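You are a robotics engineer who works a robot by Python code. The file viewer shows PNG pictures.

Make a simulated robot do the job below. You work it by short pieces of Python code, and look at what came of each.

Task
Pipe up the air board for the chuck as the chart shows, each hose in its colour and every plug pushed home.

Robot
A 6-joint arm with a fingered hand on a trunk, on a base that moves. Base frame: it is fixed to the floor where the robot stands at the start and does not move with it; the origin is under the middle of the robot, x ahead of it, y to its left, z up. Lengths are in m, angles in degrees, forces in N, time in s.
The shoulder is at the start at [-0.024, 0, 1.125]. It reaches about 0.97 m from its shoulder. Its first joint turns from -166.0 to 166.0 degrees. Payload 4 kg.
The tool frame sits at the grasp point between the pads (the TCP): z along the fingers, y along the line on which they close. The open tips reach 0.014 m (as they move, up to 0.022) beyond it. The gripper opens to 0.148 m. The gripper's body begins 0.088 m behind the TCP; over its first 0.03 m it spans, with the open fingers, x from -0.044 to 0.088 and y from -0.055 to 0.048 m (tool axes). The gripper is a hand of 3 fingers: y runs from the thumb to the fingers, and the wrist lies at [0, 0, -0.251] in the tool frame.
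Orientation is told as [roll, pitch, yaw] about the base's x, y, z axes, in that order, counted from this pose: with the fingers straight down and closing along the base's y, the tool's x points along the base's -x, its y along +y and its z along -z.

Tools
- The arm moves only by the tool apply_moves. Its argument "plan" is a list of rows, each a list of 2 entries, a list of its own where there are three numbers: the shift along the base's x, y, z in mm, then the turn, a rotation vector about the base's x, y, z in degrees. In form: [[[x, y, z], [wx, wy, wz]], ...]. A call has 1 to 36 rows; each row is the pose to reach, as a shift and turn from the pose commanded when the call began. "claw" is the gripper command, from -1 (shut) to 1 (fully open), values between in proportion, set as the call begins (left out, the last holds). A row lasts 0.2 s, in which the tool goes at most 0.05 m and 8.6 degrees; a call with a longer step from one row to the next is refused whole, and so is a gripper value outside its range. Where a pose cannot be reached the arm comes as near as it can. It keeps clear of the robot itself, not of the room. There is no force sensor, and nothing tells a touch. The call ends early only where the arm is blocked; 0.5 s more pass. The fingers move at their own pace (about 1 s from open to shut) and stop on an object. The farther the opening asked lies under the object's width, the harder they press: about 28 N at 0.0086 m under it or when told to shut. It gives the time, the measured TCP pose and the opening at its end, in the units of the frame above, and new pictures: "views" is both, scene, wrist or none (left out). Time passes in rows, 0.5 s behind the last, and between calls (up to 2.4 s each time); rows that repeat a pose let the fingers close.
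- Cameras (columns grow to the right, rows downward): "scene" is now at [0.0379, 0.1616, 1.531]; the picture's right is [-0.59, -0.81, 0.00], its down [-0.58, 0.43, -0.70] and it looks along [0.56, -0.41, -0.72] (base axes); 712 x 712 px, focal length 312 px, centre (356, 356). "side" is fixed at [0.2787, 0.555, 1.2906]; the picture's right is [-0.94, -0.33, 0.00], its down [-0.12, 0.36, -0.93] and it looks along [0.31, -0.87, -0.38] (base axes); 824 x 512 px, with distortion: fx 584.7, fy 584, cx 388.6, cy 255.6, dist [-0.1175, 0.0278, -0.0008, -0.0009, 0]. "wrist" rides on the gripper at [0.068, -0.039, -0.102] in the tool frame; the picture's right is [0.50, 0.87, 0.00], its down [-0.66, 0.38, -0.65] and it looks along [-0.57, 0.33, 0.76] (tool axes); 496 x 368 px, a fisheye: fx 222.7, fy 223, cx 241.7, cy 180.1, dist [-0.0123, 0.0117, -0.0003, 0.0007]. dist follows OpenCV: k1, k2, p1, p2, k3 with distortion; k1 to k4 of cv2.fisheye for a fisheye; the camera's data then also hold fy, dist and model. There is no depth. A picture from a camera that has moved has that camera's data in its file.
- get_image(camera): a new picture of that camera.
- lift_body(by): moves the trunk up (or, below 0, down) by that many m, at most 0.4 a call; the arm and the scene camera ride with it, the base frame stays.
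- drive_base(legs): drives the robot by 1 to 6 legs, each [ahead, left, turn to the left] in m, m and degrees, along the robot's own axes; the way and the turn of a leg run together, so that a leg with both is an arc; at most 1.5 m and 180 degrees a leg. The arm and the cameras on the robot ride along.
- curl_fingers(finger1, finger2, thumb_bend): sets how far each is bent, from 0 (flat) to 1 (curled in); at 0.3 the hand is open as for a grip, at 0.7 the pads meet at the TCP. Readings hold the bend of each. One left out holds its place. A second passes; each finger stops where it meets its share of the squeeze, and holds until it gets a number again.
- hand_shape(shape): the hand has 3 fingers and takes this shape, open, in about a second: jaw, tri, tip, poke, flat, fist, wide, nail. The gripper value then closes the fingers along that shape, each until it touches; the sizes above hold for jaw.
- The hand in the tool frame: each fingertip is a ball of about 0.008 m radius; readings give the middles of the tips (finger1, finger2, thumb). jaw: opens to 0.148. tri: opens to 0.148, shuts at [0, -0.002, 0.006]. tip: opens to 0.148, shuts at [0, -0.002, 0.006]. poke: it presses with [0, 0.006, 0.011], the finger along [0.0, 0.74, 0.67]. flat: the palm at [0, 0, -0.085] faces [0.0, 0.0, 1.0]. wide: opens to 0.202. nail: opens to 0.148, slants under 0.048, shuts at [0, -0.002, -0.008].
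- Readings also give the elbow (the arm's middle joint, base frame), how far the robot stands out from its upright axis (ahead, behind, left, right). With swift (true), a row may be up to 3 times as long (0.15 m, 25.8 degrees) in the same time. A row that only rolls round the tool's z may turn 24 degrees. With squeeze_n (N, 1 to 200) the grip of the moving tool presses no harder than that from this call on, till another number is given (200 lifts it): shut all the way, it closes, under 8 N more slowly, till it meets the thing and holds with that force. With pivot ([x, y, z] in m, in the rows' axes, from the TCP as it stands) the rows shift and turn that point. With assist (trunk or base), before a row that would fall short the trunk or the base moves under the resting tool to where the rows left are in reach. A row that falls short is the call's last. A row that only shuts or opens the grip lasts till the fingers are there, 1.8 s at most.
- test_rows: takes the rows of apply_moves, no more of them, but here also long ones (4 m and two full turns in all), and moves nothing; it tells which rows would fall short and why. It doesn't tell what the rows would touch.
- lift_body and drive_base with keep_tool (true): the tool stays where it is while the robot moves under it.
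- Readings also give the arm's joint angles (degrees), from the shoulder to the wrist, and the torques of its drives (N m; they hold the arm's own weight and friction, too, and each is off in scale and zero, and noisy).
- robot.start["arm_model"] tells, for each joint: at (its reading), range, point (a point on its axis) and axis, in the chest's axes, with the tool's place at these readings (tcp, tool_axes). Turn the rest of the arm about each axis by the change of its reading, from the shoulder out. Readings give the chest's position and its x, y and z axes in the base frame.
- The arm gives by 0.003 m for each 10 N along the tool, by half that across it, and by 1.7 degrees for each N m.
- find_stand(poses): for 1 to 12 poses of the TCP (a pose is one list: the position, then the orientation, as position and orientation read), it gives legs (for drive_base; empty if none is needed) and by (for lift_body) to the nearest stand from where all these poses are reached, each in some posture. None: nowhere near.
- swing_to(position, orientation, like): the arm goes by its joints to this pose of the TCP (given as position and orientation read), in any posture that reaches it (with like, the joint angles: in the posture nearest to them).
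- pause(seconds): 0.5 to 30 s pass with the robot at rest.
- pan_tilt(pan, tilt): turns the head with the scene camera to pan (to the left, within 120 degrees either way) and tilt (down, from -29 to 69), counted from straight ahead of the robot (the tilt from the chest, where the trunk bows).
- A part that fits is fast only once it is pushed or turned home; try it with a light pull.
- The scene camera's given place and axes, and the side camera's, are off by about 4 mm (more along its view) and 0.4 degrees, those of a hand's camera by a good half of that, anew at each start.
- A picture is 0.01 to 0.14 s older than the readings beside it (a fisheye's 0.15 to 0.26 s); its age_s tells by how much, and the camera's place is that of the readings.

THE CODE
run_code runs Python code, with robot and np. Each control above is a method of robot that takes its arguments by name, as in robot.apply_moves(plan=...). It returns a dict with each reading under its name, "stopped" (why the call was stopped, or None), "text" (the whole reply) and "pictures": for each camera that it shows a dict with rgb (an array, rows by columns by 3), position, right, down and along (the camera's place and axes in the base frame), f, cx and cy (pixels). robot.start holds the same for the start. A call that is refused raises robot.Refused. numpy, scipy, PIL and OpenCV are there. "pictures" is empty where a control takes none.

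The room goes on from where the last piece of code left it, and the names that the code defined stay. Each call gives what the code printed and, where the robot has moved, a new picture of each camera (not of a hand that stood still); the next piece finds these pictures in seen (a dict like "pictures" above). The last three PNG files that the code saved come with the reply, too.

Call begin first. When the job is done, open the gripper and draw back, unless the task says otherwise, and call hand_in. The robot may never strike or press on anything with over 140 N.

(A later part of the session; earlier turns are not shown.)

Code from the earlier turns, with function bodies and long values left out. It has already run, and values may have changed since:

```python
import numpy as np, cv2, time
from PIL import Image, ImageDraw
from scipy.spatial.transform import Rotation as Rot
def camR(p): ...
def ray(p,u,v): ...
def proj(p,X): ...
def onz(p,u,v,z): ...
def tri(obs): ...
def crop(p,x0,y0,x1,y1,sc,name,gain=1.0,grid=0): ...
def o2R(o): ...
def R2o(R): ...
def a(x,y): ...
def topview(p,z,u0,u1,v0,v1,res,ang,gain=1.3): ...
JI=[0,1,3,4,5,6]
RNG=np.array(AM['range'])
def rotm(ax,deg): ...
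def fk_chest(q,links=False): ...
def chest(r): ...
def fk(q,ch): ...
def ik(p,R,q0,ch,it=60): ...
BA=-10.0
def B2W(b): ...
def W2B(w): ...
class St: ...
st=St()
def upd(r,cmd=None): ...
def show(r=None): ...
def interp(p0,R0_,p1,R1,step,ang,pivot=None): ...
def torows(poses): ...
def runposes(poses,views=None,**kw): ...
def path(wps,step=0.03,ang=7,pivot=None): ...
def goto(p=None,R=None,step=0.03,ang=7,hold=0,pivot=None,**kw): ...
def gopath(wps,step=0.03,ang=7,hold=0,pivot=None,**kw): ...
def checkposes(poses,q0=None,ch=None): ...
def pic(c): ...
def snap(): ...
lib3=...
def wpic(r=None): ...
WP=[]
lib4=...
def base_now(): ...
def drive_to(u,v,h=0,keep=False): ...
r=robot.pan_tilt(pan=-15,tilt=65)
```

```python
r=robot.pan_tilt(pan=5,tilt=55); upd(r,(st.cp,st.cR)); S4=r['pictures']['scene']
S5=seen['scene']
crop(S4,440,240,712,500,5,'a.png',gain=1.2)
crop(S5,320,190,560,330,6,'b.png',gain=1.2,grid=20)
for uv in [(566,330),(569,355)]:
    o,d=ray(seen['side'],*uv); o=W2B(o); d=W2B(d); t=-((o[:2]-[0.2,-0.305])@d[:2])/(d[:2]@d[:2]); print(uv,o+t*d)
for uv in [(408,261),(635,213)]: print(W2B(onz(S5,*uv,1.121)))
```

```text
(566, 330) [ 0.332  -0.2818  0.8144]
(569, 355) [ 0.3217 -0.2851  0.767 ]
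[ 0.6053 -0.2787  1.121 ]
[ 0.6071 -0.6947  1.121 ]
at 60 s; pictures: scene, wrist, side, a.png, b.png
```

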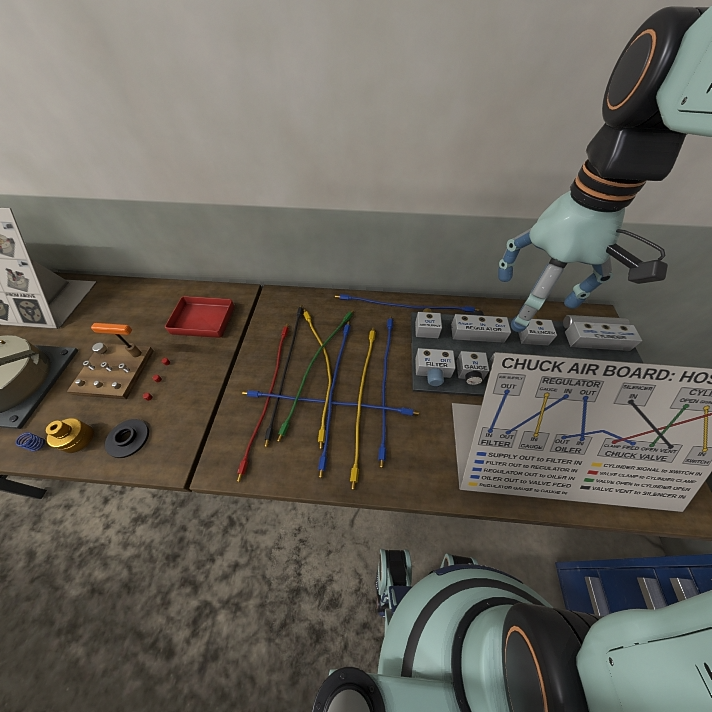

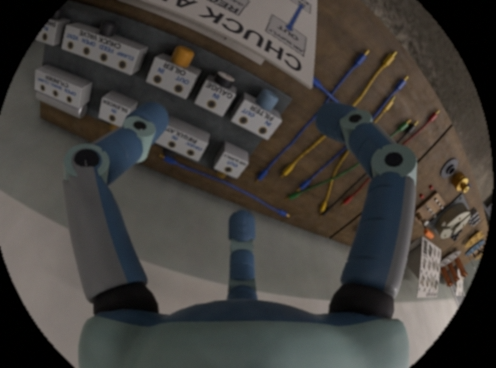

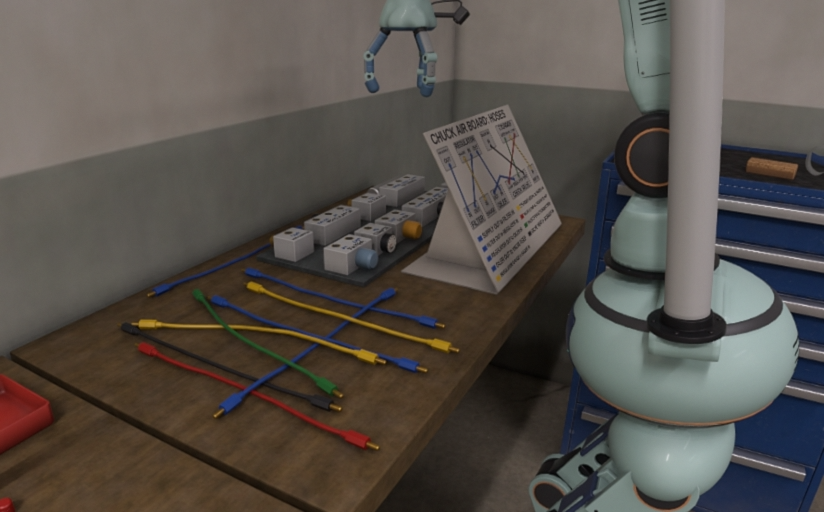

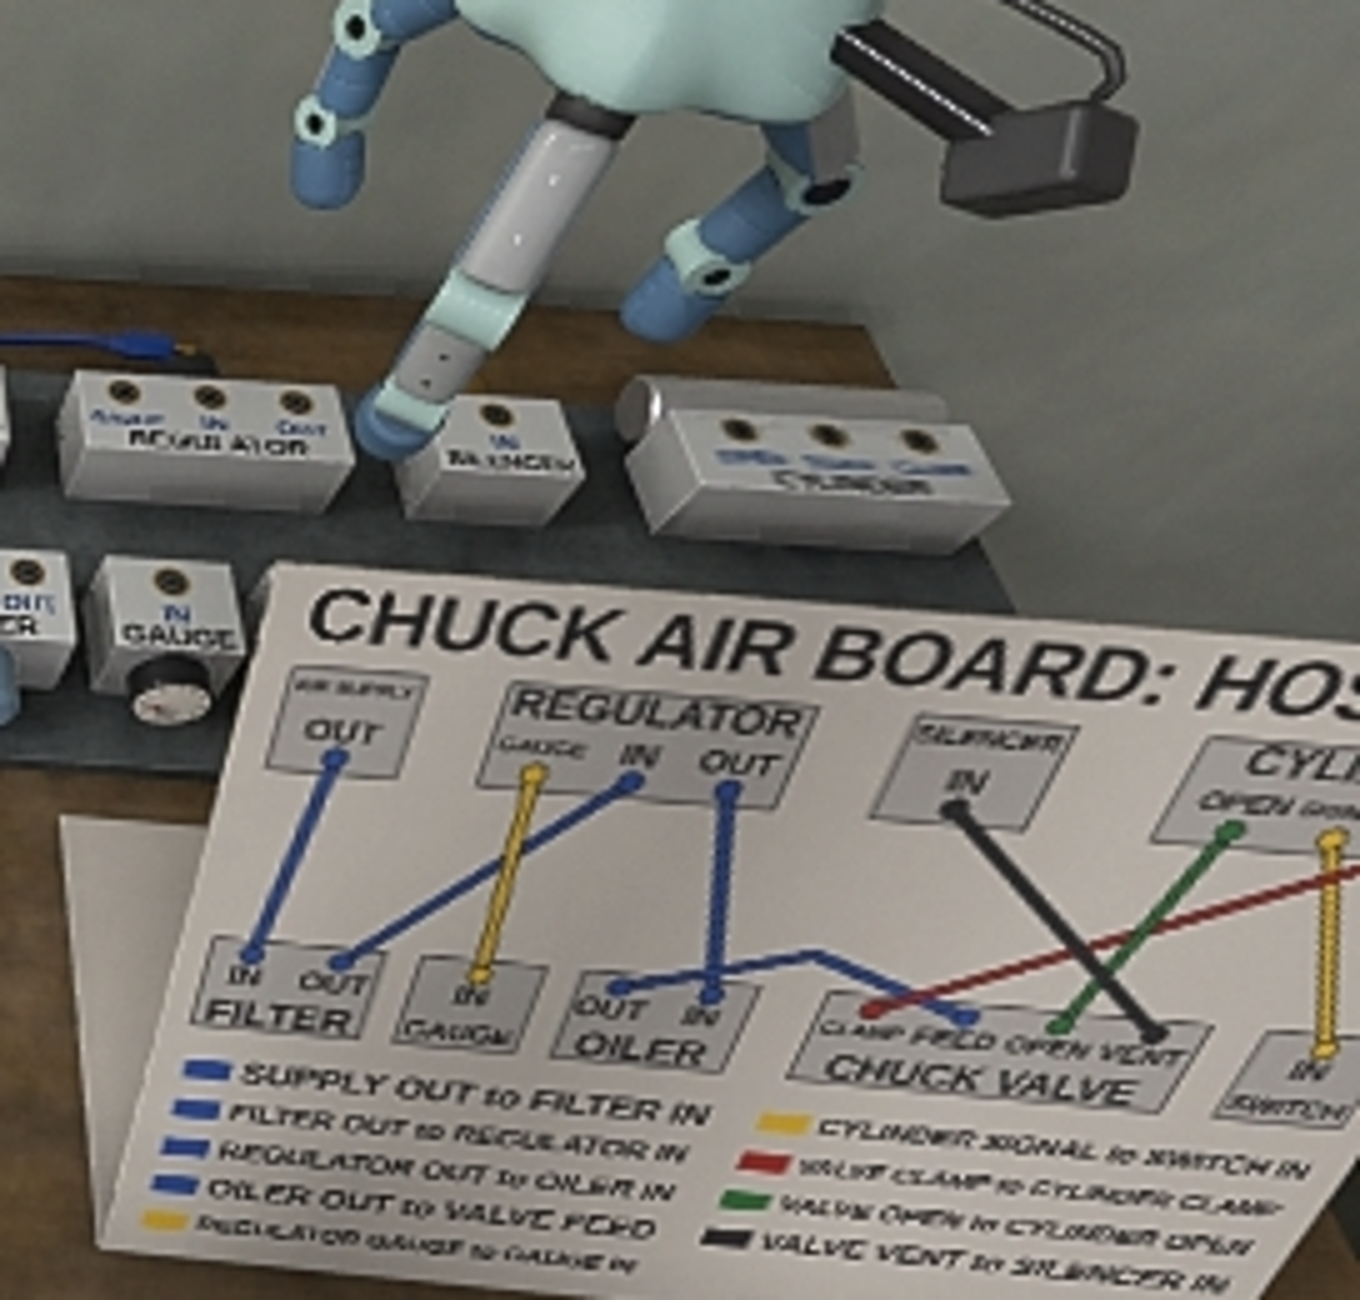

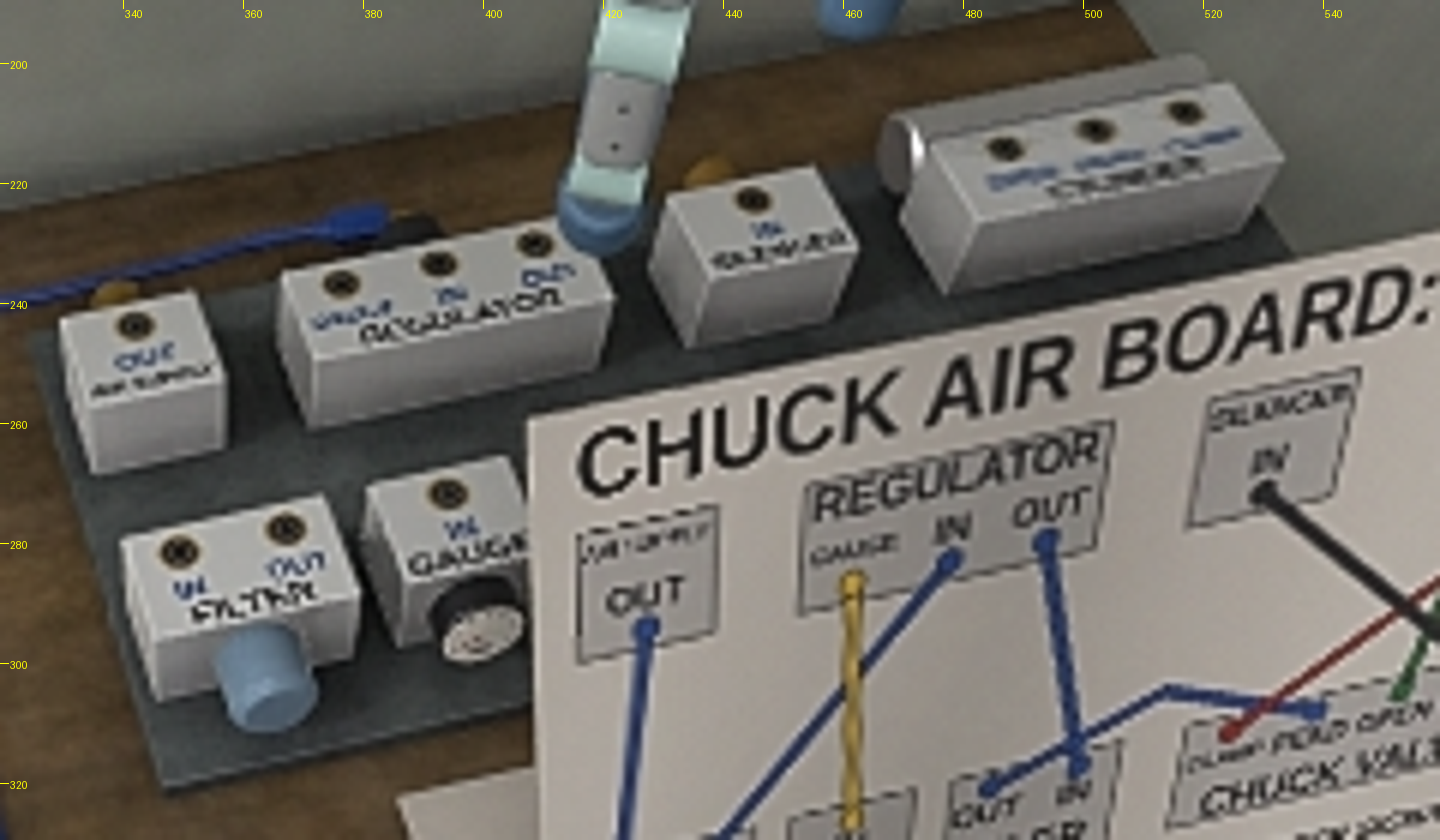

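```python
lib5=r'''
TZ=0.857
FD=np.array([[np.cos(np.radians(30)),np.sin(np.radians(30))],[-np.cos(np.radians(30)),np.sin(np.radians(30))],[0,-1.]])
def finger_pts(r):
    kr=0.036+0.55*(r-0.005); kz=-0.037-0.012*max(0,(r-0.03))/0.05
    dr=r+0.016*np.clip((0.085-r)/0.055,0,1); dz=-0.006-0.008*np.clip((r-0.01)/0.05,0,1)
    return np.array([[0.035,-0.085],[kr,kz],[dr,dz],[r,0.006]])
def hand_spheres(rs):
    S=[]
    for k in range(3):
        f=finger_pts(rs[k])
        for a,b in zip(f[:-1],f[1:]):
            for t in (0,0.5):
                x=a+(b-a)*t; S.append([*(FD[k]*x[0]),x[1],0.009])
        S.append([*(FD[k]*f[-1][0]),f[-1][1],0.008])
        S.append([*(FD[k]*0.03),-0.103,0.019])
    S+= [[0,0,-0.125,0.038],[0,0,-0.16,0.034],[0,0,-0.2,0.042],[0,0,-0.251,0.052],[0.076,-0.044,-0.113,0.021],[0.055,-0.032,-0.12,0.015]]
    return np.array(S)
def box_d(P,c,h,Rb=None):
    d=P-c
    if Rb is not None: d=d@Rb
    q=np.abs(d)-h; return np.linalg.norm(np.maximum(q,0),axis=1)+np.minimum(q.max(1),0)
CH_A=np.array([0.462,0,0.857]); CH_B=np.array([0.608,0,1.122])
_e=(CH_B-CH_A)/np.linalg.norm(CH_B-CH_A); CH_R=np.array([_e,[0,1,0],np.cross(_e,[0,1,0])]).T
def env_d(Pb):
    o={}
    o['chart']=np.minimum(box_d(Pb,(CH_A+CH_B)/2+[0,-0.487,0],np.array([0.152,0.212,0.003]),CH_R),box_d(Pb,np.array([0.58,-0.487,0.93]),np.array([0.035,0.17,0.075])))
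    o['table']=box_d(Pb,np.array([0.705,0.2,TZ-0.02]),np.array([0.3,0.98,0.02]))
    o['blocks']=np.minimum(box_d(Pb,np.array([0.73,-0.475,0.89]),np.array([0.03,0.30,0.027])),box_d(Pb,np.array([0.86,-0.475,0.89]),np.array([0.045,0.30,0.027])))
    o['wall']=1.10-Pb[:,0]
    return o
def clearance(p,R,q,ch,rs=(0.03,)*3):
    H=hand_spheres(rs); Ph=p+H[:,:3]@R.T; rad=H[:,3]
    _,_,pts,_=fk_chest(q,True); pts=ch[0]+pts@ch[1].T
    A=[pts[1]+(pts[2]-pts[1])*t for t in np.linspace(0,1,8)]+[pts[3]+(pts[4]-pts[3])*t for t in np.linspace(0,1,7)]
    P=np.vstack([Ph,A]); rad=np.r_[rad,[0.062]*8,[0.055]*7]
    return {k:float((v-rad).min()) for k,v in env_d(W2B(P)).items()}
def check(poses,rs=(0.03,)*3,q0=None,ch=None,verbose=True):
    ch=ch or chest(st.r); qs,es=checkposes(poses,q0,ch); m={}
    for (p,R),q in zip(poses,qs):
        for k,v in clearance(p,R,q,ch,rs).items(): m[k]=min(m.get(k,9),v)
    dq=np.abs(np.diff(np.vstack([st.q if q0 is None else q0,qs]),axis=0)).max()
    marg=np.minimum(qs-RNG[:,0],RNG[:,1]-qs)[:,JI].min()
    if verbose: print('ikerr %.4f dq %.0f marg %.0f'%(es.max(),dq,marg),{k:round(v,3) for k,v in m.items()},'qend',qs[-1].round(0))
    m['ik']=es.max(); m['dq']=dq; m['marg']=marg; m['qend']=qs[-1]; return m
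def tipr(): return np.linalg.norm(np.array(st.r['fingertips'])[:,:2],axis=1)
def Rv(yaw): return o2R([0,0,yaw+BA])
def safe(wps,step=0.03,ang=7,hold=0,pivot=None,rs=None,minc=0.012,mint=0.003,verbose=False,**kw):
    ps=path(wps,step,ang,pivot); m=check(ps,tipr() if rs is None else rs,verbose=verbose)
    if m['ik']>0.002 or m['chart']<minc or m['table']<mint or m['blocks']<mint or m['wall']<0.02 or m['dq']>40:
        print({k:np.round(v,4) for k,v in m.items()}); raise Exception('unsafe')
    r=runposes(ps+[ps[-1]]*hold,**kw)
    if st.bad: raise Exception('stopped')
    return r
'''
exec(lib5)
SV=[]
safe([(B2W([0.80,-0.30,1.19]),Rv(0)),(B2W([0.80,-0.28,1.0]),Rv(0))],claw=1,rs=(0.082,)*3,verbose=True)
for b,yaw in [([0.80,-0.28,0.97],0),([0.78,-0.25,0.97],60),([0.78,-0.3,0.97],-60),([0.8,-0.3,0.97],-120),([0.80,-0.4,0.97],-180),([0.79,-0.45,0.97],-120),([0.78,-0.45,0.97],-60),([0.78,-0.45,0.97],0),([0.78,-0.48,0.97],50)]:
    safe([(B2W(b),Rv(yaw))],hold=2); w=wpic(); w['cp']=st.cp.copy(); w['cR']=st.cR.copy(); SV.append(w); show()
Image.fromarray(np.vstack([np.hstack([w['rgb'] for w in SV[i:i+3]]) for i in (0,3,6)])).save('a.png')
```

```text
ikerr 0.0000 dq 8 marg 30 {'chart': 0.054, 'table': 0.129, 'blocks': 0.069, 'wall': 0.219} qend [ -2.  29.   0.  86.  -0.  58. -87.]
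t 64.4 B [ 0.7997 -0.2807  0.9689] ori [0.0, -0.2, -9.8] open 0.1468 bend [0.3, 0.3, 0.31] q [-2.3, 31.0, 0.0, 87.8, -0.3, 53.4, -87.5] stop None
t 67.0 B [ 0.7804 -0.248   0.9691] ori [-0.1, -0.2, 50.1] open 0.1468 bend [0.3, 0.3, 0.31] q [-5.7, 28.7, 0.0, 92.2, -0.8, 51.3, -143.6] stop None
t 71.4 B [ 0.7793 -0.3006  0.9682] ori [0.0, 0.1, -69.7] open 0.1468 bend [0.3, 0.3, 0.31] q [-0.1, 28.4, 0.0, 92.8, 0.1, 51.1, -29.9] stop None
t 74.1 B [ 0.7997 -0.2999  0.9681] ori [-0.2, -0.1, -130.0] open 0.1468 bend [0.3, 0.3, 0.31] q [-0.3, 31.2, 0.0, 87.5, -0.1, 53.8, 30.6] stop None
t 76.7 B [ 0.7997 -0.4007  0.9673] ori [-0.2, -0.1, 170.2] open 0.1468 bend [0.3, 0.3, 0.31] q [10.3, 32.3, 0.0, 85.8, 1.8, 54.5, 78.8] stop None
t 79.3 B [ 0.7902 -0.4513  0.9675] ori [-0.1, 0.0, -129.8] open 0.1468 bend [0.3, 0.3, 0.31] q [15.5, 32.7, 0.0, 85.5, 2.5, 54.6, 13.3] stop None
t 82.0 B [ 0.7806 -0.4478  0.9697] ori [0.1, 0.0, -69.9] open 0.1468 bend [0.3, 0.3, 0.31] q [15.5, 31.2, 0.0, 88.0, 2.6, 53.5, -46.8] stop None
t 84.6 B [ 0.78   -0.4494  0.9679] ori [-0.2, 0.1, -10.0] open 0.1468 bend [0.3, 0.3, 0.31] q [15.5, 31.2, 0.0, 88.2, 2.1, 53.2, -106.4] stop None
t 87.0 B [ 0.7812 -0.4793  0.9696] ori [-0.2, 0.0, 40.2] open 0.1468 bend [0.3, 0.3, 0.31] q [18.7, 32.5, 0.0, 85.8, 3.0, 54.3, -160.2] stop None
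at 87 s; pictures: scene, wrist, side, a.png
```

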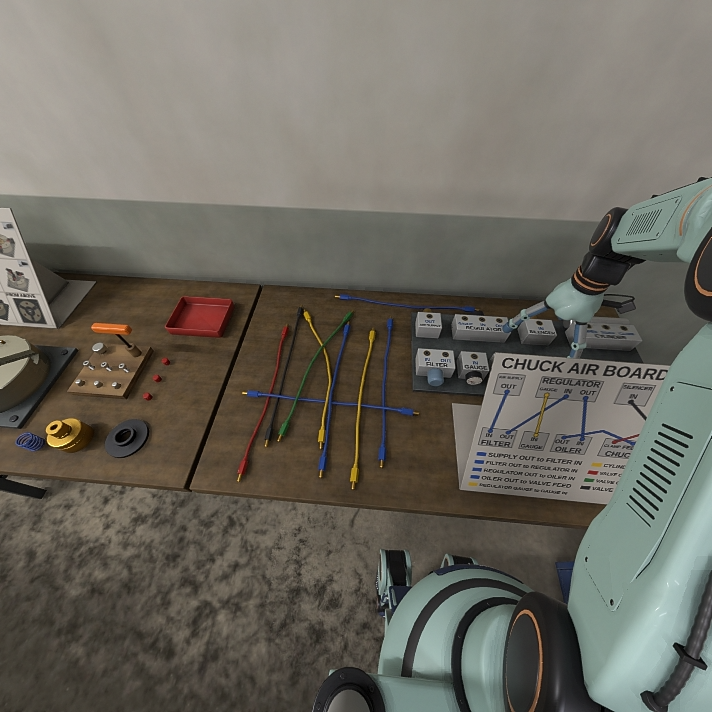

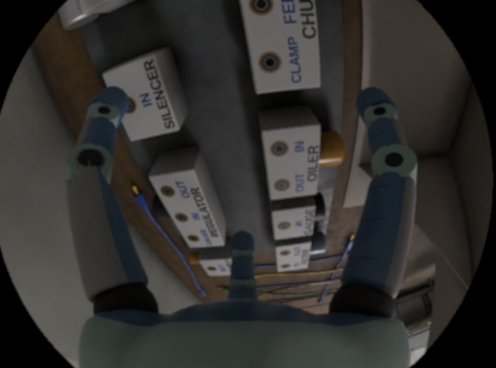

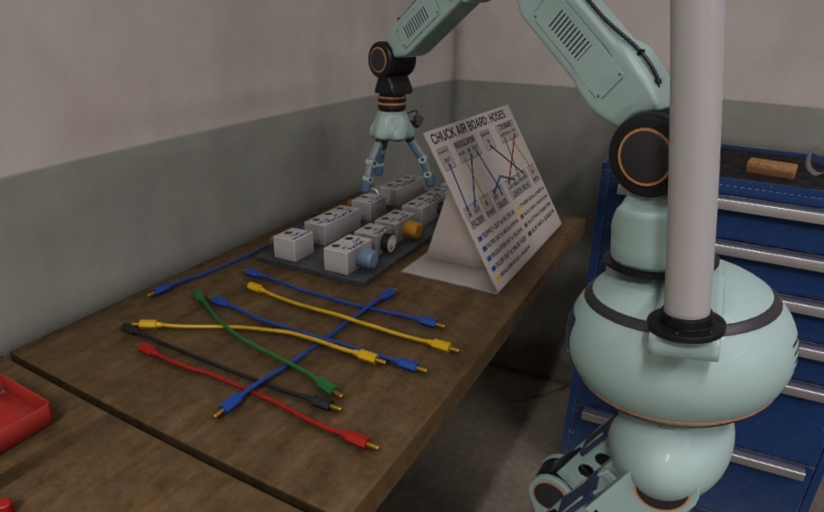

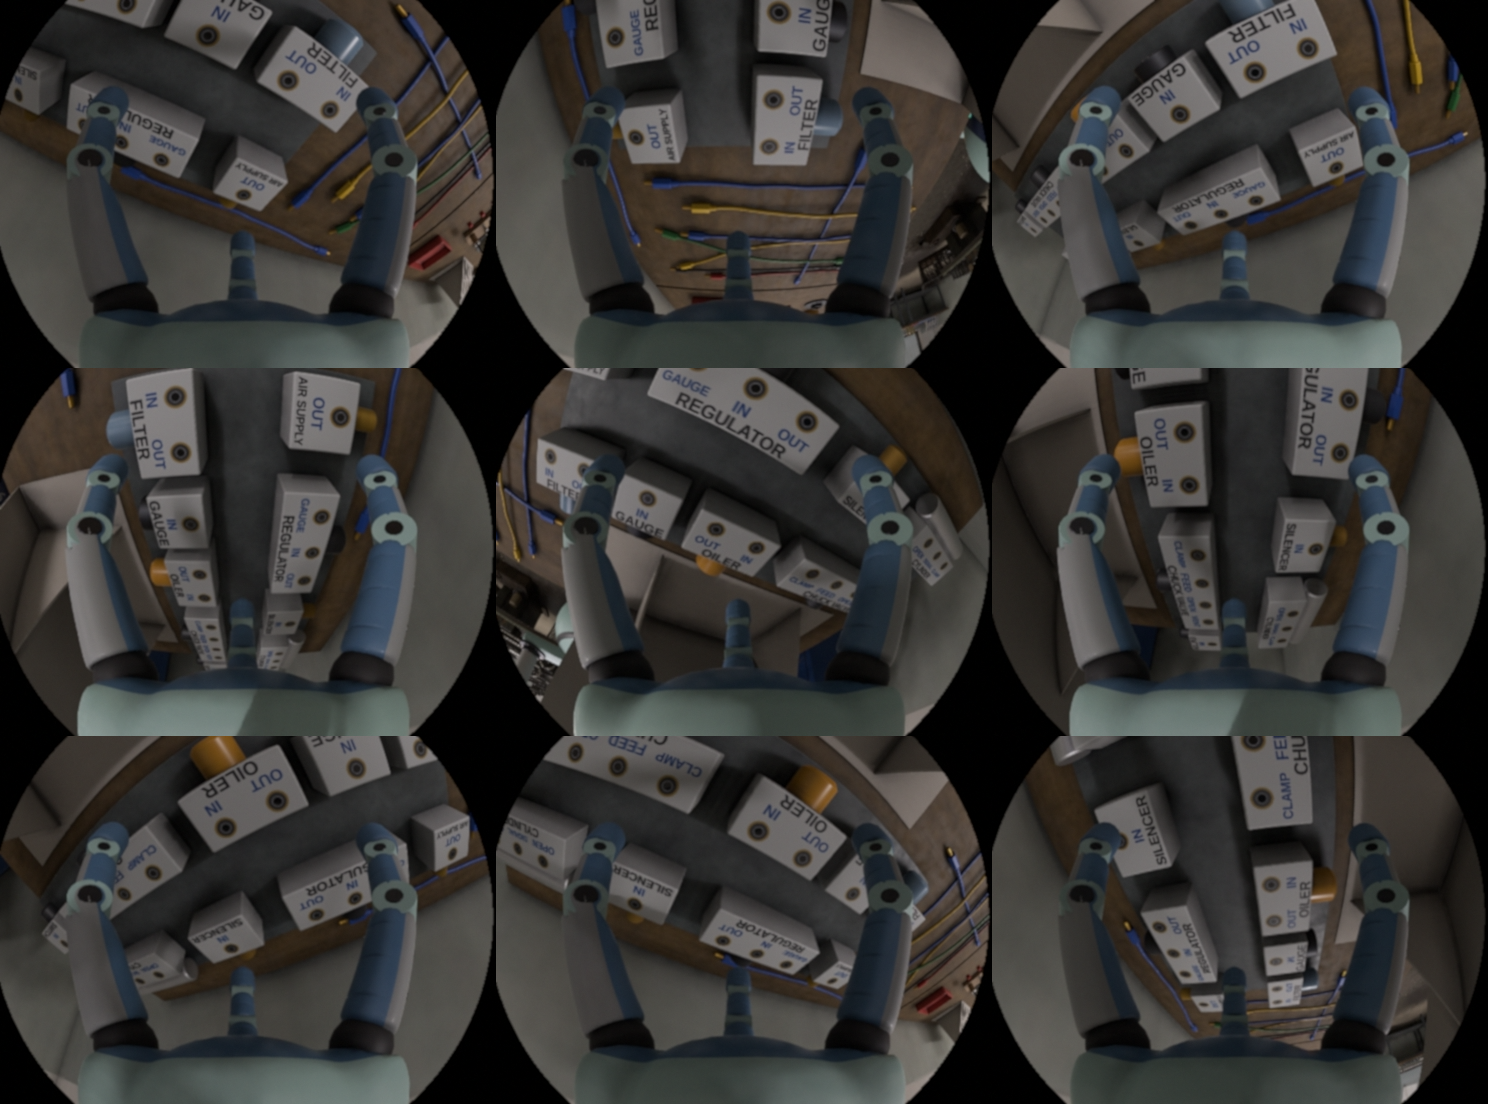

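```python
safe([(B2W([0.78,-0.42,1.0]),Rv(0))])
r=drive_to(0.265,-0.47,0); show()
for b,yaw in [([0.78,-0.6,0.97],0),([0.78,-0.62,0.97],50),([0.78,-0.7,0.97],0),([0.78,-0.68,0.97],-60),([0.8,-0.6,0.97],-120),([0.80,-0.66,0.97],-180),([0.80,-0.52,0.97],-180),([0.79,-0.55,0.97],-60)]:
    safe([(B2W(b),Rv(yaw))],hold=2); w=wpic(); w['cp']=st.cp.copy(); w['cR']=st.cR.copy(); SV.append(w); show()
Image.fromarray(np.vstack([np.hstack([w['rgb'] for w in SV[i:i+3]]) for i in (8,11,14)])).save('a.png')
```

```text
base (array([ 0.2656, -0.4696]), 0.3000000000000007) None chest [ 0.2089 -0.4724  1.1292] [0.604, 0.278, 0.334, 0.26]
t 91.3 B [ 0.7848 -0.589   0.9966] ori [-0.2, 0.1, -9.7] open 0.1468 bend [0.3, 0.3, 0.31] q [12.6, 28.2, 0.0, 88.0, 1.7, 56.5, -103.4] stop None
t 92.5 B [ 0.7806 -0.6012  0.9711] ori [-0.1, 0.1, -9.7] open 0.1468 bend [0.3, 0.3, 0.31] q [13.9, 30.0, 0.0, 89.8, 2.0, 52.8, -104.9] stop None
t 94.9 B [ 0.7799 -0.6208  0.9713] ori [-0.2, 0.0, 39.7] open 0.1468 bend [0.3, 0.3, 0.31] q [15.9, 30.7, 0.0, 88.5, 2.5, 53.4, -156.8] stop None
t 97.4 B [ 0.7784 -0.7013  0.971 ] ori [0.0, 0.0, -10.0] open 0.1468 bend [0.3, 0.3, 0.31] q [23.9, 34.6, 0.0, 81.8, 3.7, 56.7, -115.5] stop None
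t 100.0 B [ 0.7798 -0.6804  0.971 ] ori [-0.1, -0.2, -69.9] open 0.1468 bend [0.3, 0.3, 0.31] q [21.8, 33.3, 0.0, 84.0, 3.2, 55.6, -53.3] stop None
t 102.6 B [ 0.8005 -0.6004  0.9721] ori [-0.2, -0.2, -130.1] open 0.1468 bend [0.3, 0.3, 0.31] q [13.4, 32.8, 0.0, 84.4, 1.9, 55.7, 16.0] stop None
t 105.2 B [ 0.7972 -0.6602  0.97  ] ori [-0.3, 0.1, 170.0] open 0.1468 bend [0.3, 0.3, 0.31] q [19.5, 35.0, 0.0, 80.9, 3.3, 57.0, 69.0] stop None
t 107.2 B [ 0.7999 -0.5201  0.9716] ori [-0.3, 0.1, 170.1] open 0.1468 bend [0.3, 0.3, 0.31] q [5.3, 30.4, 0.0, 88.4, 1.2, 53.6, 84.1] stop None
t 111.7 B [ 0.7885 -0.5496  0.9711] ori [0.1, 0.1, -70.1] open 0.1468 bend [0.3, 0.3, 0.31] q [8.5, 29.7, 0.0, 89.9, 1.6, 52.9, -39.2] stop None
at 112 s; pictures: scene, wrist, side, a.png
```

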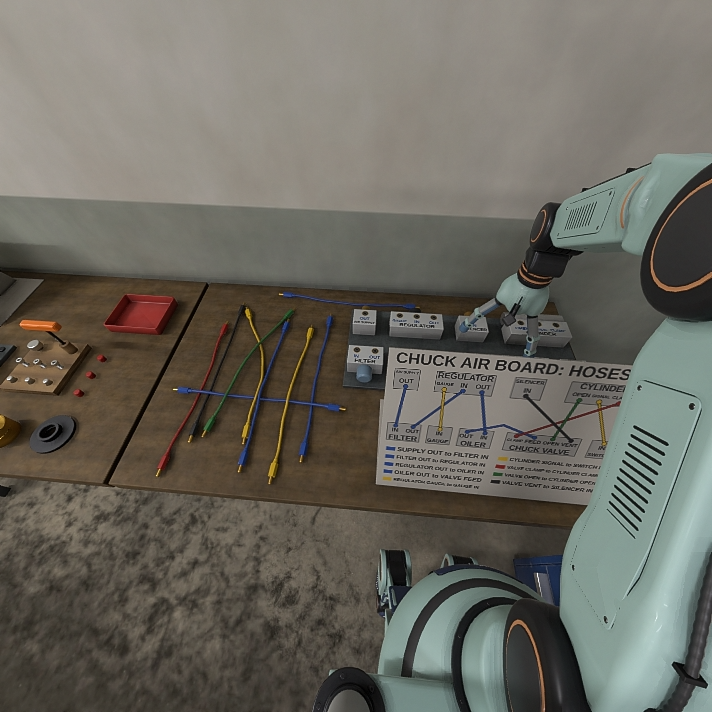

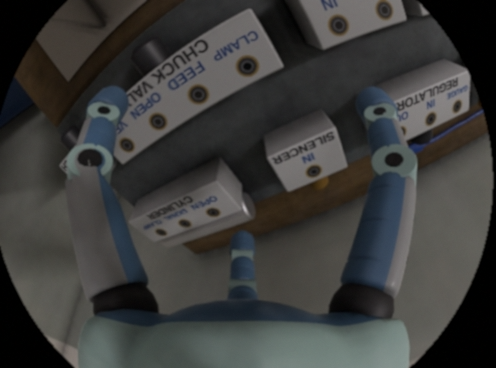

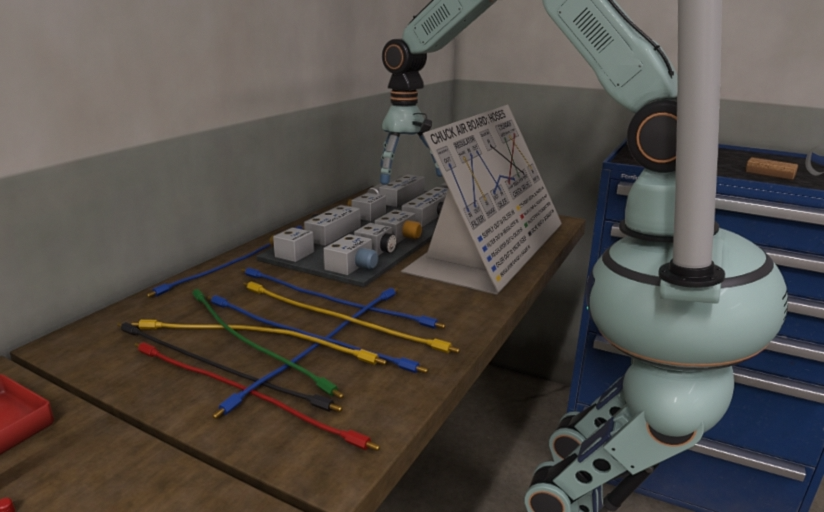

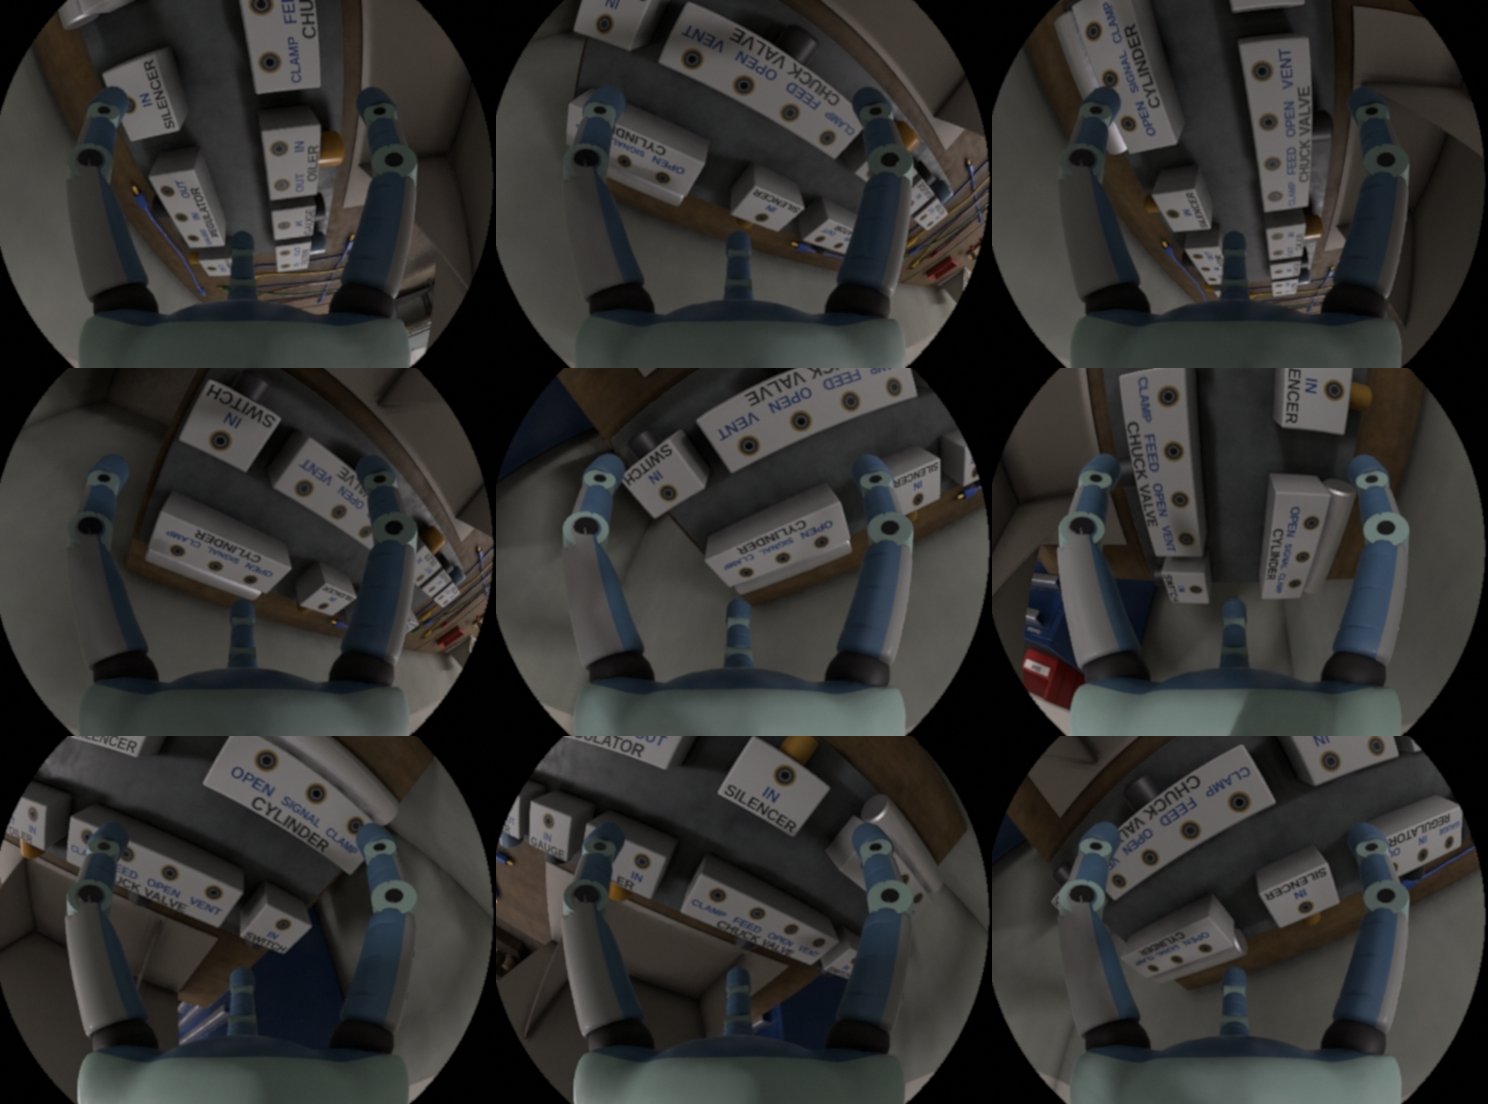

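```python
lib6=r'''
from scipy import ndimage as ndi
from scipy.optimize import least_squares
def rectify(p,cB,half=0.02,res=0.0005):
    g=np.arange(-half,half+1e-9,res); U,V=np.meshgrid(g,g,indexing='ij')
    X=B2W(np.stack([cB[0]+U,cB[1]+V,np.full_like(U,cB[2])],-1).reshape(-1,3))
    q=proj(p,X).astype(np.float32).reshape(len(g),len(g),2)
    return cv2.remap(p['rgb'],q[...,0],q[...,1],cv2.INTER_CUBIC),g
def find_port(p,cB,search=0.010):
    res=0.0004; im,g=rectify(p,cB,search+0.011,res); b=im[...,2].astype(np.float32)+im[...,1]*0.3
    b=b.astype(np.float32)
    t=np.arange(-25,26)*res; rr=np.hypot(*np.meshgrid(t,t)); T=ndi.gaussian_filter((rr>0.0072).astype(np.float32),1.5)
    m=cv2.matchTemplate(b,T,cv2.TM_CCOEFF_NORMED); i,j=np.unravel_index(m.argmax(),m.shape)
    if min(i,j)==0 or i==m.shape[0]-1 or j==m.shape[1]-1: return None,0,None
    di=0.5*(m[i-1,j]-m[i+1,j])/(m[i-1,j]-2*m[i,j]+m[i+1,j]); dj=0.5*(m[i,j-1]-m[i,j+1])/(m[i,j-1]-2*m[i,j]+m[i,j+1])
    X=np.array([cB[0]+g[0]+(i+di+25)*res,cB[1]+g[0]+(j+dj+25)*res,cB[2]])
    return proj(p,B2W(X)),float(m.max()),X
'''
exec(lib6)
PORT={'filt_in':(0.742,-0.212),'filt_out':(0.742,-0.254),'gauge':(0.742,-0.321),'oil_out':(0.742,-0.388),'oil_in':(0.742,-0.43),'v_clamp':(0.742,-0.505),'v_feed':(0.742,-0.547),'v_open':(0.742,-0.589),'v_vent':(0.742,-0.631),'switch':(0.742,-0.70),
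'supply':(0.862,-0.222),'reg_g':(0.862,-0.31),'reg_in':(0.862,-0.352),'reg_out':(0.862,-0.394),'sil':(0.862,-0.49),'c_open':(0.862,-0.61),'c_sig':(0.862,-0.65),'c_clamp':(0.862,-0.69)}
PORT={k:np.array([*v,0.916]) for k,v in PORT.items()}
for k,c in PORT.items():
    L=[]
    for w in SV:
        if np.linalg.norm(B2W(c)-w['position'])>0.22: continue
        uv,sc,X=find_port(w,c,0.019)
        if sc>0.85: L.append(X)
    print(k,len(L),np.median(L,0) if L else None,np.std(L,0) if L else None)
    if L: PORT[k]=np.median(L,0)
crop(SV[3],140,0,260,110,9,'a.png',gain=1.6)
```

```text
filt_in 4 [ 0.753  -0.2275  0.916 ] [0.0024 0.0031 0.    ]
filt_out 4 [ 0.7529 -0.269   0.916 ] [0.0023 0.003  0.    ]
gauge 6 [ 0.7513 -0.3355  0.916 ] [0.0061 0.0042 0.    ]
oil_out 4 [ 0.7534 -0.401   0.916 ] [0.0039 0.0024 0.    ]
oil_in 4 [ 0.7558 -0.4423  0.916 ] [0.0033 0.0127 0.    ]
v_clamp 6 [ 0.7499 -0.5195  0.916 ] [0.005  0.0128 0.    ]
v_feed 8 [ 0.7501 -0.5609  0.916 ] [0.0039 0.0151 0.    ]
v_open 6 [ 0.7498 -0.5908  0.916 ] [0.0028 0.016  0.    ]
v_vent 7 [ 0.7501 -0.6177  0.916 ] [0.004  0.0144 0.    ]
switch 0 None None
supply 1 [ 0.8694 -0.2346  0.916 ] [0. 0. 0.]
reg_g 4 [ 0.8662 -0.323   0.916 ] [0.0017 0.0151 0.    ]
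reg_in 4 [ 0.8688 -0.3656  0.916 ] [0.0071 0.0059 0.    ]
reg_out 4 [ 0.8669 -0.4115  0.916 ] [0.0036 0.0156 0.    ]
sil 2 [ 0.87   -0.5031  0.916 ] [0.0016 0.0027 0.    ]
c_open 1 [ 0.8686 -0.628   0.916 ] [0. 0. 0.]
c_sig 5 [ 0.8671 -0.6366  0.916 ] [0.0042 0.0132 0.    ]
c_clamp 1 [ 0.8733 -0.6755  0.916 ] [0. 0. 0.]
at 112 s; pictures: a.png
```

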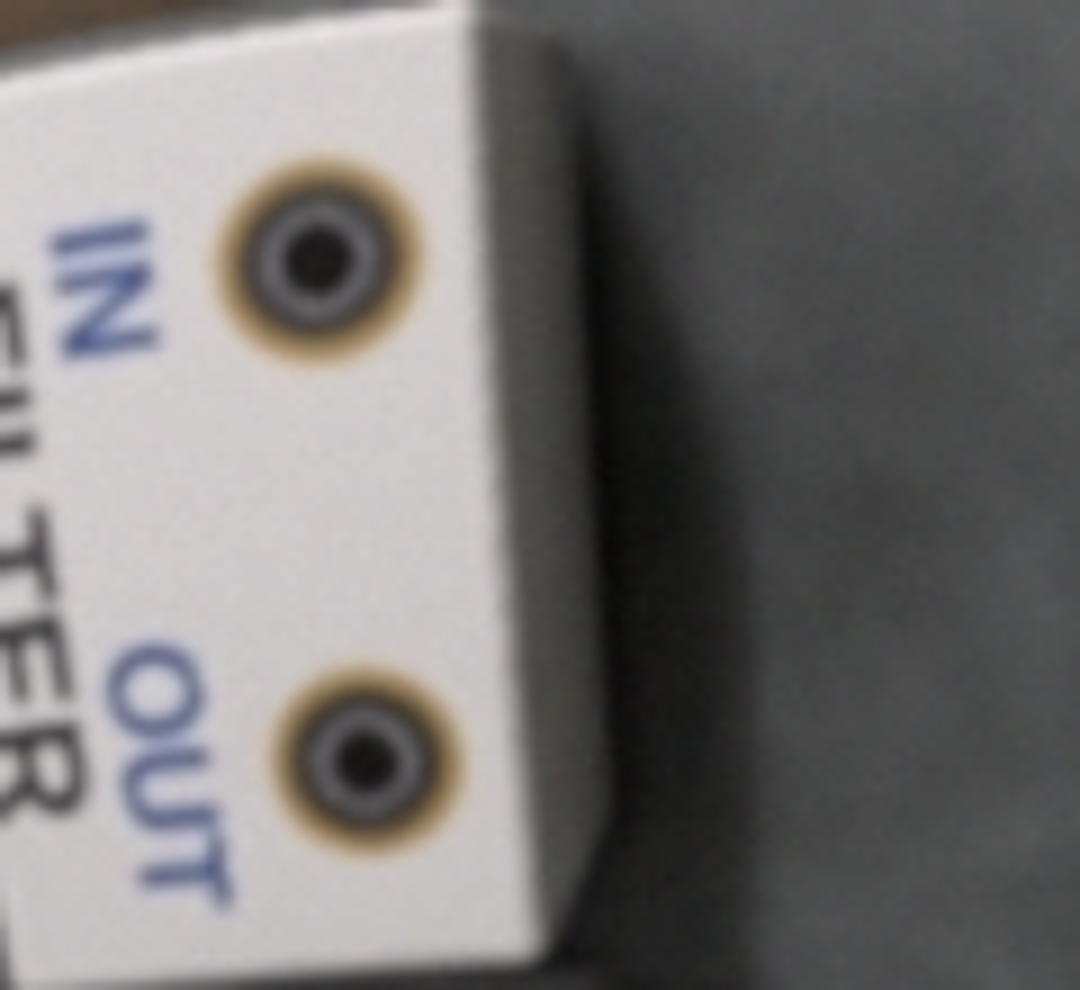

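```python
G={'filt_in':-0.227,'filt_out':-0.269,'gauge':-0.335,'oil_out':-0.401,'oil_in':-0.443,'v_clamp':-0.519,'v_feed':-0.561,'v_open':-0.603,'v_vent':-0.645,'switch':-0.718}
H={'supply':-0.235,'reg_g':-0.323,'reg_in':-0.366,'reg_out':-0.408,'sil':-0.503,'c_open':-0.615,'c_sig':-0.657,'c_clamp':-0.699}
PORT={**{k:np.array([0.751,v,0.913]) for k,v in G.items()},**{k:np.array([0.868,v,0.913]) for k,v in H.items()}}
names=list(PORT)
def collect(views,search,cal=None):
    obs=[]
    for i,w in enumerate(views):
        ww=w if cal is None else cal(w)
        for k,c in PORT.items():
            if np.linalg.norm(B2W(c)-w['position'])>0.24: continue
            uv,sc,X=find_port(ww,c,search)
            if sc>0.88: obs.append((i,names.index(k),uv,sc))
    return obs
obs=collect(SV,0.012); print(len(obs),np.bincount([o[1] for o in obs]))
CR0=np.mean([camR(w)@w['tR'] for w in SV],0); U_,_,V_=np.linalg.svd(CR0); CR0=U_@V_
CP0=np.mean([w['tR'].T@(w['position']-w['tp']) for w in SV],0); print(CP0,CR0)
def mkcam(w,x,mode):
    if mode=='cam': Rc=camR(w); Rt=Rc.T@CR0; tp=w['position']-Rt@CP0
    elif mode=='tcp': Rt=w['tR']; tp=w['tp']
    elif mode=='cmd': Rt=w['cR']; tp=w['cp']
    Rc=Rot.from_rotvec(x[3:6]).as_matrix()@CR0@Rt.T
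    c=dict(w); c['position']=tp+Rt@(CP0+x[:3]); c['right'],c['down'],c['along']=Rc; return c
for mode in ('cam','tcp','cmd'):
    def res(x):
        X=B2W(x[6:].reshape(-1,3)); cams=[mkcam(w,x,mode) for w in SV]
        return np.r_[np.concatenate([proj(cams[i],X[j])-uv for i,j,uv,sc in obs]),x[:3]/0.005,x[3:6]/0.008,(x[6:]-x0[6:])/0.05]
    x0=np.r_[np.zeros(6),np.concatenate([PORT[k] for k in names])]
    sol=least_squares(res,x0,loss='soft_l1',x_scale=0.001); e=res(sol.x)[:2*len(obs)]
    print(mode,'rms',np.sqrt(np.mean(e**2)),np.median(np.abs(e)),sol.x[:3]*1000,np.degrees(sol.x[3:6]))
    if mode=='cam': solc=sol; ec=e
for k,X in zip(names,solc.x[6:].reshape(-1,3)): print(k,X)
for i in range(len(SV)):
    E=[ec[2*n:2*n+2] for n,o in enumerate(obs) if o[0]==i]; print(i,len(E),np.mean(E,0),np.std(E,0))
```

```text
85 [5 4 7 6 7 9 7 7 5 3 4 5 5 5 6]
[ 0.068  -0.0393 -0.1022] [[ 0.4993  0.8665 -0.0001]
 [-0.6554  0.3776 -0.6541]
 [-0.5667  0.3266  0.7564]]
cam rms 2.4720172470548865 0.43927900795847563 [-0.2435  0.7479 -0.5325] [ 0.1146  0.231  -0.01  ]
tcp rms 2.6464222592595448 0.47983852801104376 [ 0.9817  0.3312 -0.8906] [0.3928 0.1691 0.115 ]
cmd rms 2.4995508974966785 0.5297273394005018 [-0.7533  0.2534 -0.7975] [ 0.0314 -0.0515  0.0741]
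filt_in [ 0.7536 -0.2243  0.9081]
filt_out [ 0.7535 -0.268   0.908 ]
gauge [ 0.7534 -0.3359  0.9078]
oil_out [ 0.7536 -0.4037  0.9077]
oil_in [ 0.7533 -0.4476  0.9069]
v_clamp [ 0.753  -0.5243  0.9066]
v_feed [ 0.7528 -0.5683  0.9069]
v_open [ 0.7526 -0.612   0.907 ]
v_vent [ 0.7525 -0.6558  0.9064]
switch [ 0.7527 -0.7343  0.9069]
supply [ 0.8729 -0.2365  0.9077]
reg_g [ 0.8736 -0.3271  0.9066]
reg_in [ 0.8724 -0.3714  0.907 ]
reg_out [ 0.8708 -0.4143  0.9098]
sil [ 0.8719 -0.5156  0.9086]
c_open [ 0.868 -0.615  0.913]
c_sig [ 0.868 -0.657  0.913]
c_clamp [ 0.868 -0.699  0.913]
0 5 [-0.6417 -0.624 ] [0.4304 0.4477]
1 4 [-0.9556  0.4699] [0.5957 0.0905]
2 6 [ 0.4937 -0.2787] [0.3883 0.2374]
3 6 [-0.2629  0.22  ] [0.4502 0.2398]
4 7 [0.4083 1.1188] [0.5022 3.9161]
5 7 [-0.7625 -1.1065] [0.4148 2.9472]
6 7 [-0.3216  0.1712] [0.313  0.2889]
7 8 [0.5826 0.405 ] [0.6921 0.4294]
8 3 [ 1.3495 -0.1065] [0.1631 0.3292]
9 5 [ 0.1258 -0.7332] [0.1187 0.1305]
numpy/_core/fromnumeric.py:3860: RuntimeWarning: Mean of empty slice.
  return _methods._mean(a, axis=axis, dtype=dtype,
numpy/_core/_methods.py:144: RuntimeWarning: invalid value encountered in scalar divide
  ret = ret.dtype.type(ret / rcount)
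numpy/_core/_methods.py:222: RuntimeWarning: Degrees of freedom <= 0 for slice
  ret = _var(a, axis=axis, dtype=dtype, out=out, ddof=ddof,
numpy/_core/_methods.py:180: RuntimeWarning: invalid value encountered in divide
  arrmean = um.true_divide(arrmean, div, out=arrmean,
numpy/_core/_methods.py:214: RuntimeWarning: invalid value encountered in scalar divide
  ret = ret.dtype.type(ret / rcount)
10 0 nan nan
11 0 nan nan
12 5 [0.3353 0.1879] [0.234  0.1108]
13 5 [-0.3389  0.0696] [0.1125 0.1759]
14 4 [ 3.289  -4.0598] [4.7733 7.7919]
15 7 [ 1.4821 -1.441 ] [6.3506 2.4761]
16 6 [0.4625 0.9296] [0.2316 0.2668]
at 112 s; pictures: none, as the robot has not moved
```

```python
for k,X in zip(names,solc.x[6:].reshape(-1,3)): PORT[k]=np.array([X[0],X[1],0.907])
PORT['reg_out'][:2]=0.872,-0.415; PORT['sil'][:2]=0.872,-0.517
PORT['c_open'][:2]=0.872,-0.632; PORT['c_sig'][:2]=0.872,-0.676; PORT['c_clamp'][:2]=0.872,-0.72
obs=collect(SV,0.016); 
for k in names[-3:]:
    print(k,[W2B(onz(SV[o[0]],*o[2],0.907)) for o in obs if names[o[1]]==k])
for k in names:
    L=[W2B(onz(SV[o[0]],*o[2],0.907)) for o in obs if names[o[1]]==k]
    if L: PORT[k]=np.median(L,0)
obs=collect(SV,0.005); print(len(obs),np.bincount([o[1] for o in obs]))
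n=len(SV)
for mode in ('cam','tcp','cmd'):
    def res(x):
        X=B2W(x[6:60].reshape(-1,3)); cams=[mkcam(w,x,mode) for w in SV]
        for c,d in zip(cams,x[60:].reshape(-1,6)):
            c['position']=c['position']+d[:3]; c['right'],c['down'],c['along']=camR(c)@Rot.from_rotvec(d[3:]).as_matrix()
        D=x[60:].reshape(-1,6)
        return np.r_[np.concatenate([proj(cams[i],X[j])-uv for i,j,uv,sc in obs])/0.15,x[:3]/0.003,x[3:6]/0.005,(x[6:60]-x0[6:60])/0.05,(D[:,:3]/0.0006).ravel(),(D[:,3:]/0.002).ravel()]
    x0=np.r_[np.zeros(6),np.concatenate([PORT[k] for k in names]),np.zeros(6*n)]
    sol=least_squares(res,x0,loss='soft_l1',x_scale=0.001,max_nfev=30); e=res(sol.x)[:2*len(obs)]*0.15
    D=sol.x[60:].reshape(-1,6)
    print(mode,'rms',np.sqrt(np.mean(e**2)),sol.x[:3]*1000,np.degrees(sol.x[3:6]),'pose sd',D[:,:3].std(0)*1000,np.degrees(D[:,3:].std(0)))
    if mode=='cam': solc=sol
for k,X in zip(names,solc.x[6:60].reshape(-1,3)): print(k,X)
```

```text
c_open [array([ 0.872 , -0.6365,  0.907 ]), array([ 0.8729, -0.6372,  0.907 ]), array([ 0.8699, -0.6355,  0.907 ]), array([ 0.8724, -0.6341,  0.907 ]), array([ 0.8737, -0.635 ,  0.907 ])]
c_sig [array([ 0.8699, -0.6791,  0.907 ]), array([ 0.8723, -0.6778,  0.907 ]), array([ 0.8737, -0.6787,  0.907 ])]
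c_clamp [array([ 0.8725, -0.7246,  0.907 ]), array([ 0.872 , -0.7254,  0.907 ]), array([ 0.8737, -0.7217,  0.907 ])]
92 [4 4 5 6 7 9 8 8 7 4 4 4 4 3 4 5 3 3]
cam rms 0.07285234546369004 [-0.6263 -0.2762 -0.0886] [ 0.1179 -0.167   0.014 ] pose sd [0.3906 0.4663 0.5441] [0.0374 0.0622 0.0634]
tcp rms 0.07372162234511684 [-0.3503 -0.4571 -0.0998] [ 0.1623 -0.157  -0.0083] pose sd [0.5664 0.4258 0.4407] [0.0475 0.0746 0.0619]
cmd rms 0.09554399002556108 [-1.0966 -0.5248 -0.0176] [ 0.0979 -0.2811  0.2358] pose sd [0.4628 0.4515 1.0349] [0.0896 0.0824 0.0924]
filt_in [ 0.7533 -0.2243  0.9068]
filt_out [ 0.7533 -0.2681  0.9068]
gauge [ 0.7532 -0.3357  0.9069]
oil_out [ 0.7532 -0.4034  0.9066]
oil_in [ 0.7531 -0.4473  0.9065]
v_clamp [ 0.7531 -0.5241  0.9062]
v_feed [ 0.753  -0.5682  0.9061]
v_open [ 0.753  -0.6122  0.9061]
v_vent [ 0.753  -0.6561  0.9059]
switch [ 0.7531 -0.7349  0.9062]
supply [ 0.8732 -0.236   0.9062]
reg_g [ 0.873  -0.3268  0.9064]
reg_in [ 0.8728 -0.3705  0.9067]
reg_out [ 0.8729 -0.4143  0.9064]
sil [ 0.8732 -0.5153  0.9062]
c_open [ 0.8731 -0.6361  0.906 ]
c_sig [ 0.8731 -0.6801  0.9061]
c_clamp [ 0.8733 -0.724   0.9054]
at 112 s; pictures: none, as the robot has not moved
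```

```python
for k,X in zip(names,solc.x[6:60].reshape(-1,3)): PORT[k]=np.array([X[0],X[1],0.9063])
lib7=r'''
CALX=np.r_[-0.0005,-0.00035,-0.0001,np.radians([0.135,-0.16,0.0])]
CP=CP0+CALX[:3]; CR=Rot.from_rotvec(CALX[3:]).as_matrix()@CR0
def cal(w):
    Rt1=camR(w).T@CR0; U_,_,V_=np.linalg.svd(Rt1+w['tR']); Rt=U_@V_
    tp=0.5*(w['position']-Rt@CP0)+0.5*w['tp']
    c=dict(w); c['position']=tp+Rt@CP; c['right'],c['down'],c['along']=CR@Rt.T; c['tp']=tp; c['tR']=Rt; c['cal']=True; return c
def toolcam(w):
    c=dict(w); c['position']=CP; c['right'],c['down'],c['along']=CR; return c
def W(): 
    w=cal(wpic()); w['cp']=st.cp.copy(); w['cR']=st.cR.copy(); st.w=w; return w
'''
exec(lib7)
C=[cal(w) for w in WP]
def px(i,x,y):
    c=[(244,124),(243,135),(240,154)][i]; return (C[i],c[0]-60+x/8-.5,c[1]-60+y/8-.5)
tip,e=tri([px(0,630,48),px(1,924,362),px(2,205,152)]); print('tip',W2B(tip),e)
rel,e=tri([px(0,300,535),px(1,345,335),px(2,500,592)]); print('relief end',W2B(rel),e,np.linalg.norm(tip-rel))
c1,e=tri([px(0,488,190),px(1,770,342)]); print('top front corner',W2B(c1),e)
c2,e=tri([px(0,325,440),px(1,458,325)]); print('top back corner',W2B(c2),e,np.linalg.norm(c1-c2))
```

```text
tip [ 0.4427 -0.0731  0.8561] [0.001  0.0009 0.0005]
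relief end [ 0.4939 -0.0748  0.8579] [0.0006 0.0018 0.0017] 0.051295013214789326
top front corner [ 0.4575 -0.0781  0.8641] [0.0002 0.0002]
top back corner [ 0.4829 -0.0786  0.8627] [0.0003 0.0003] 0.025477230581768612
at 112 s; pictures: none, as the robot has not moved
```

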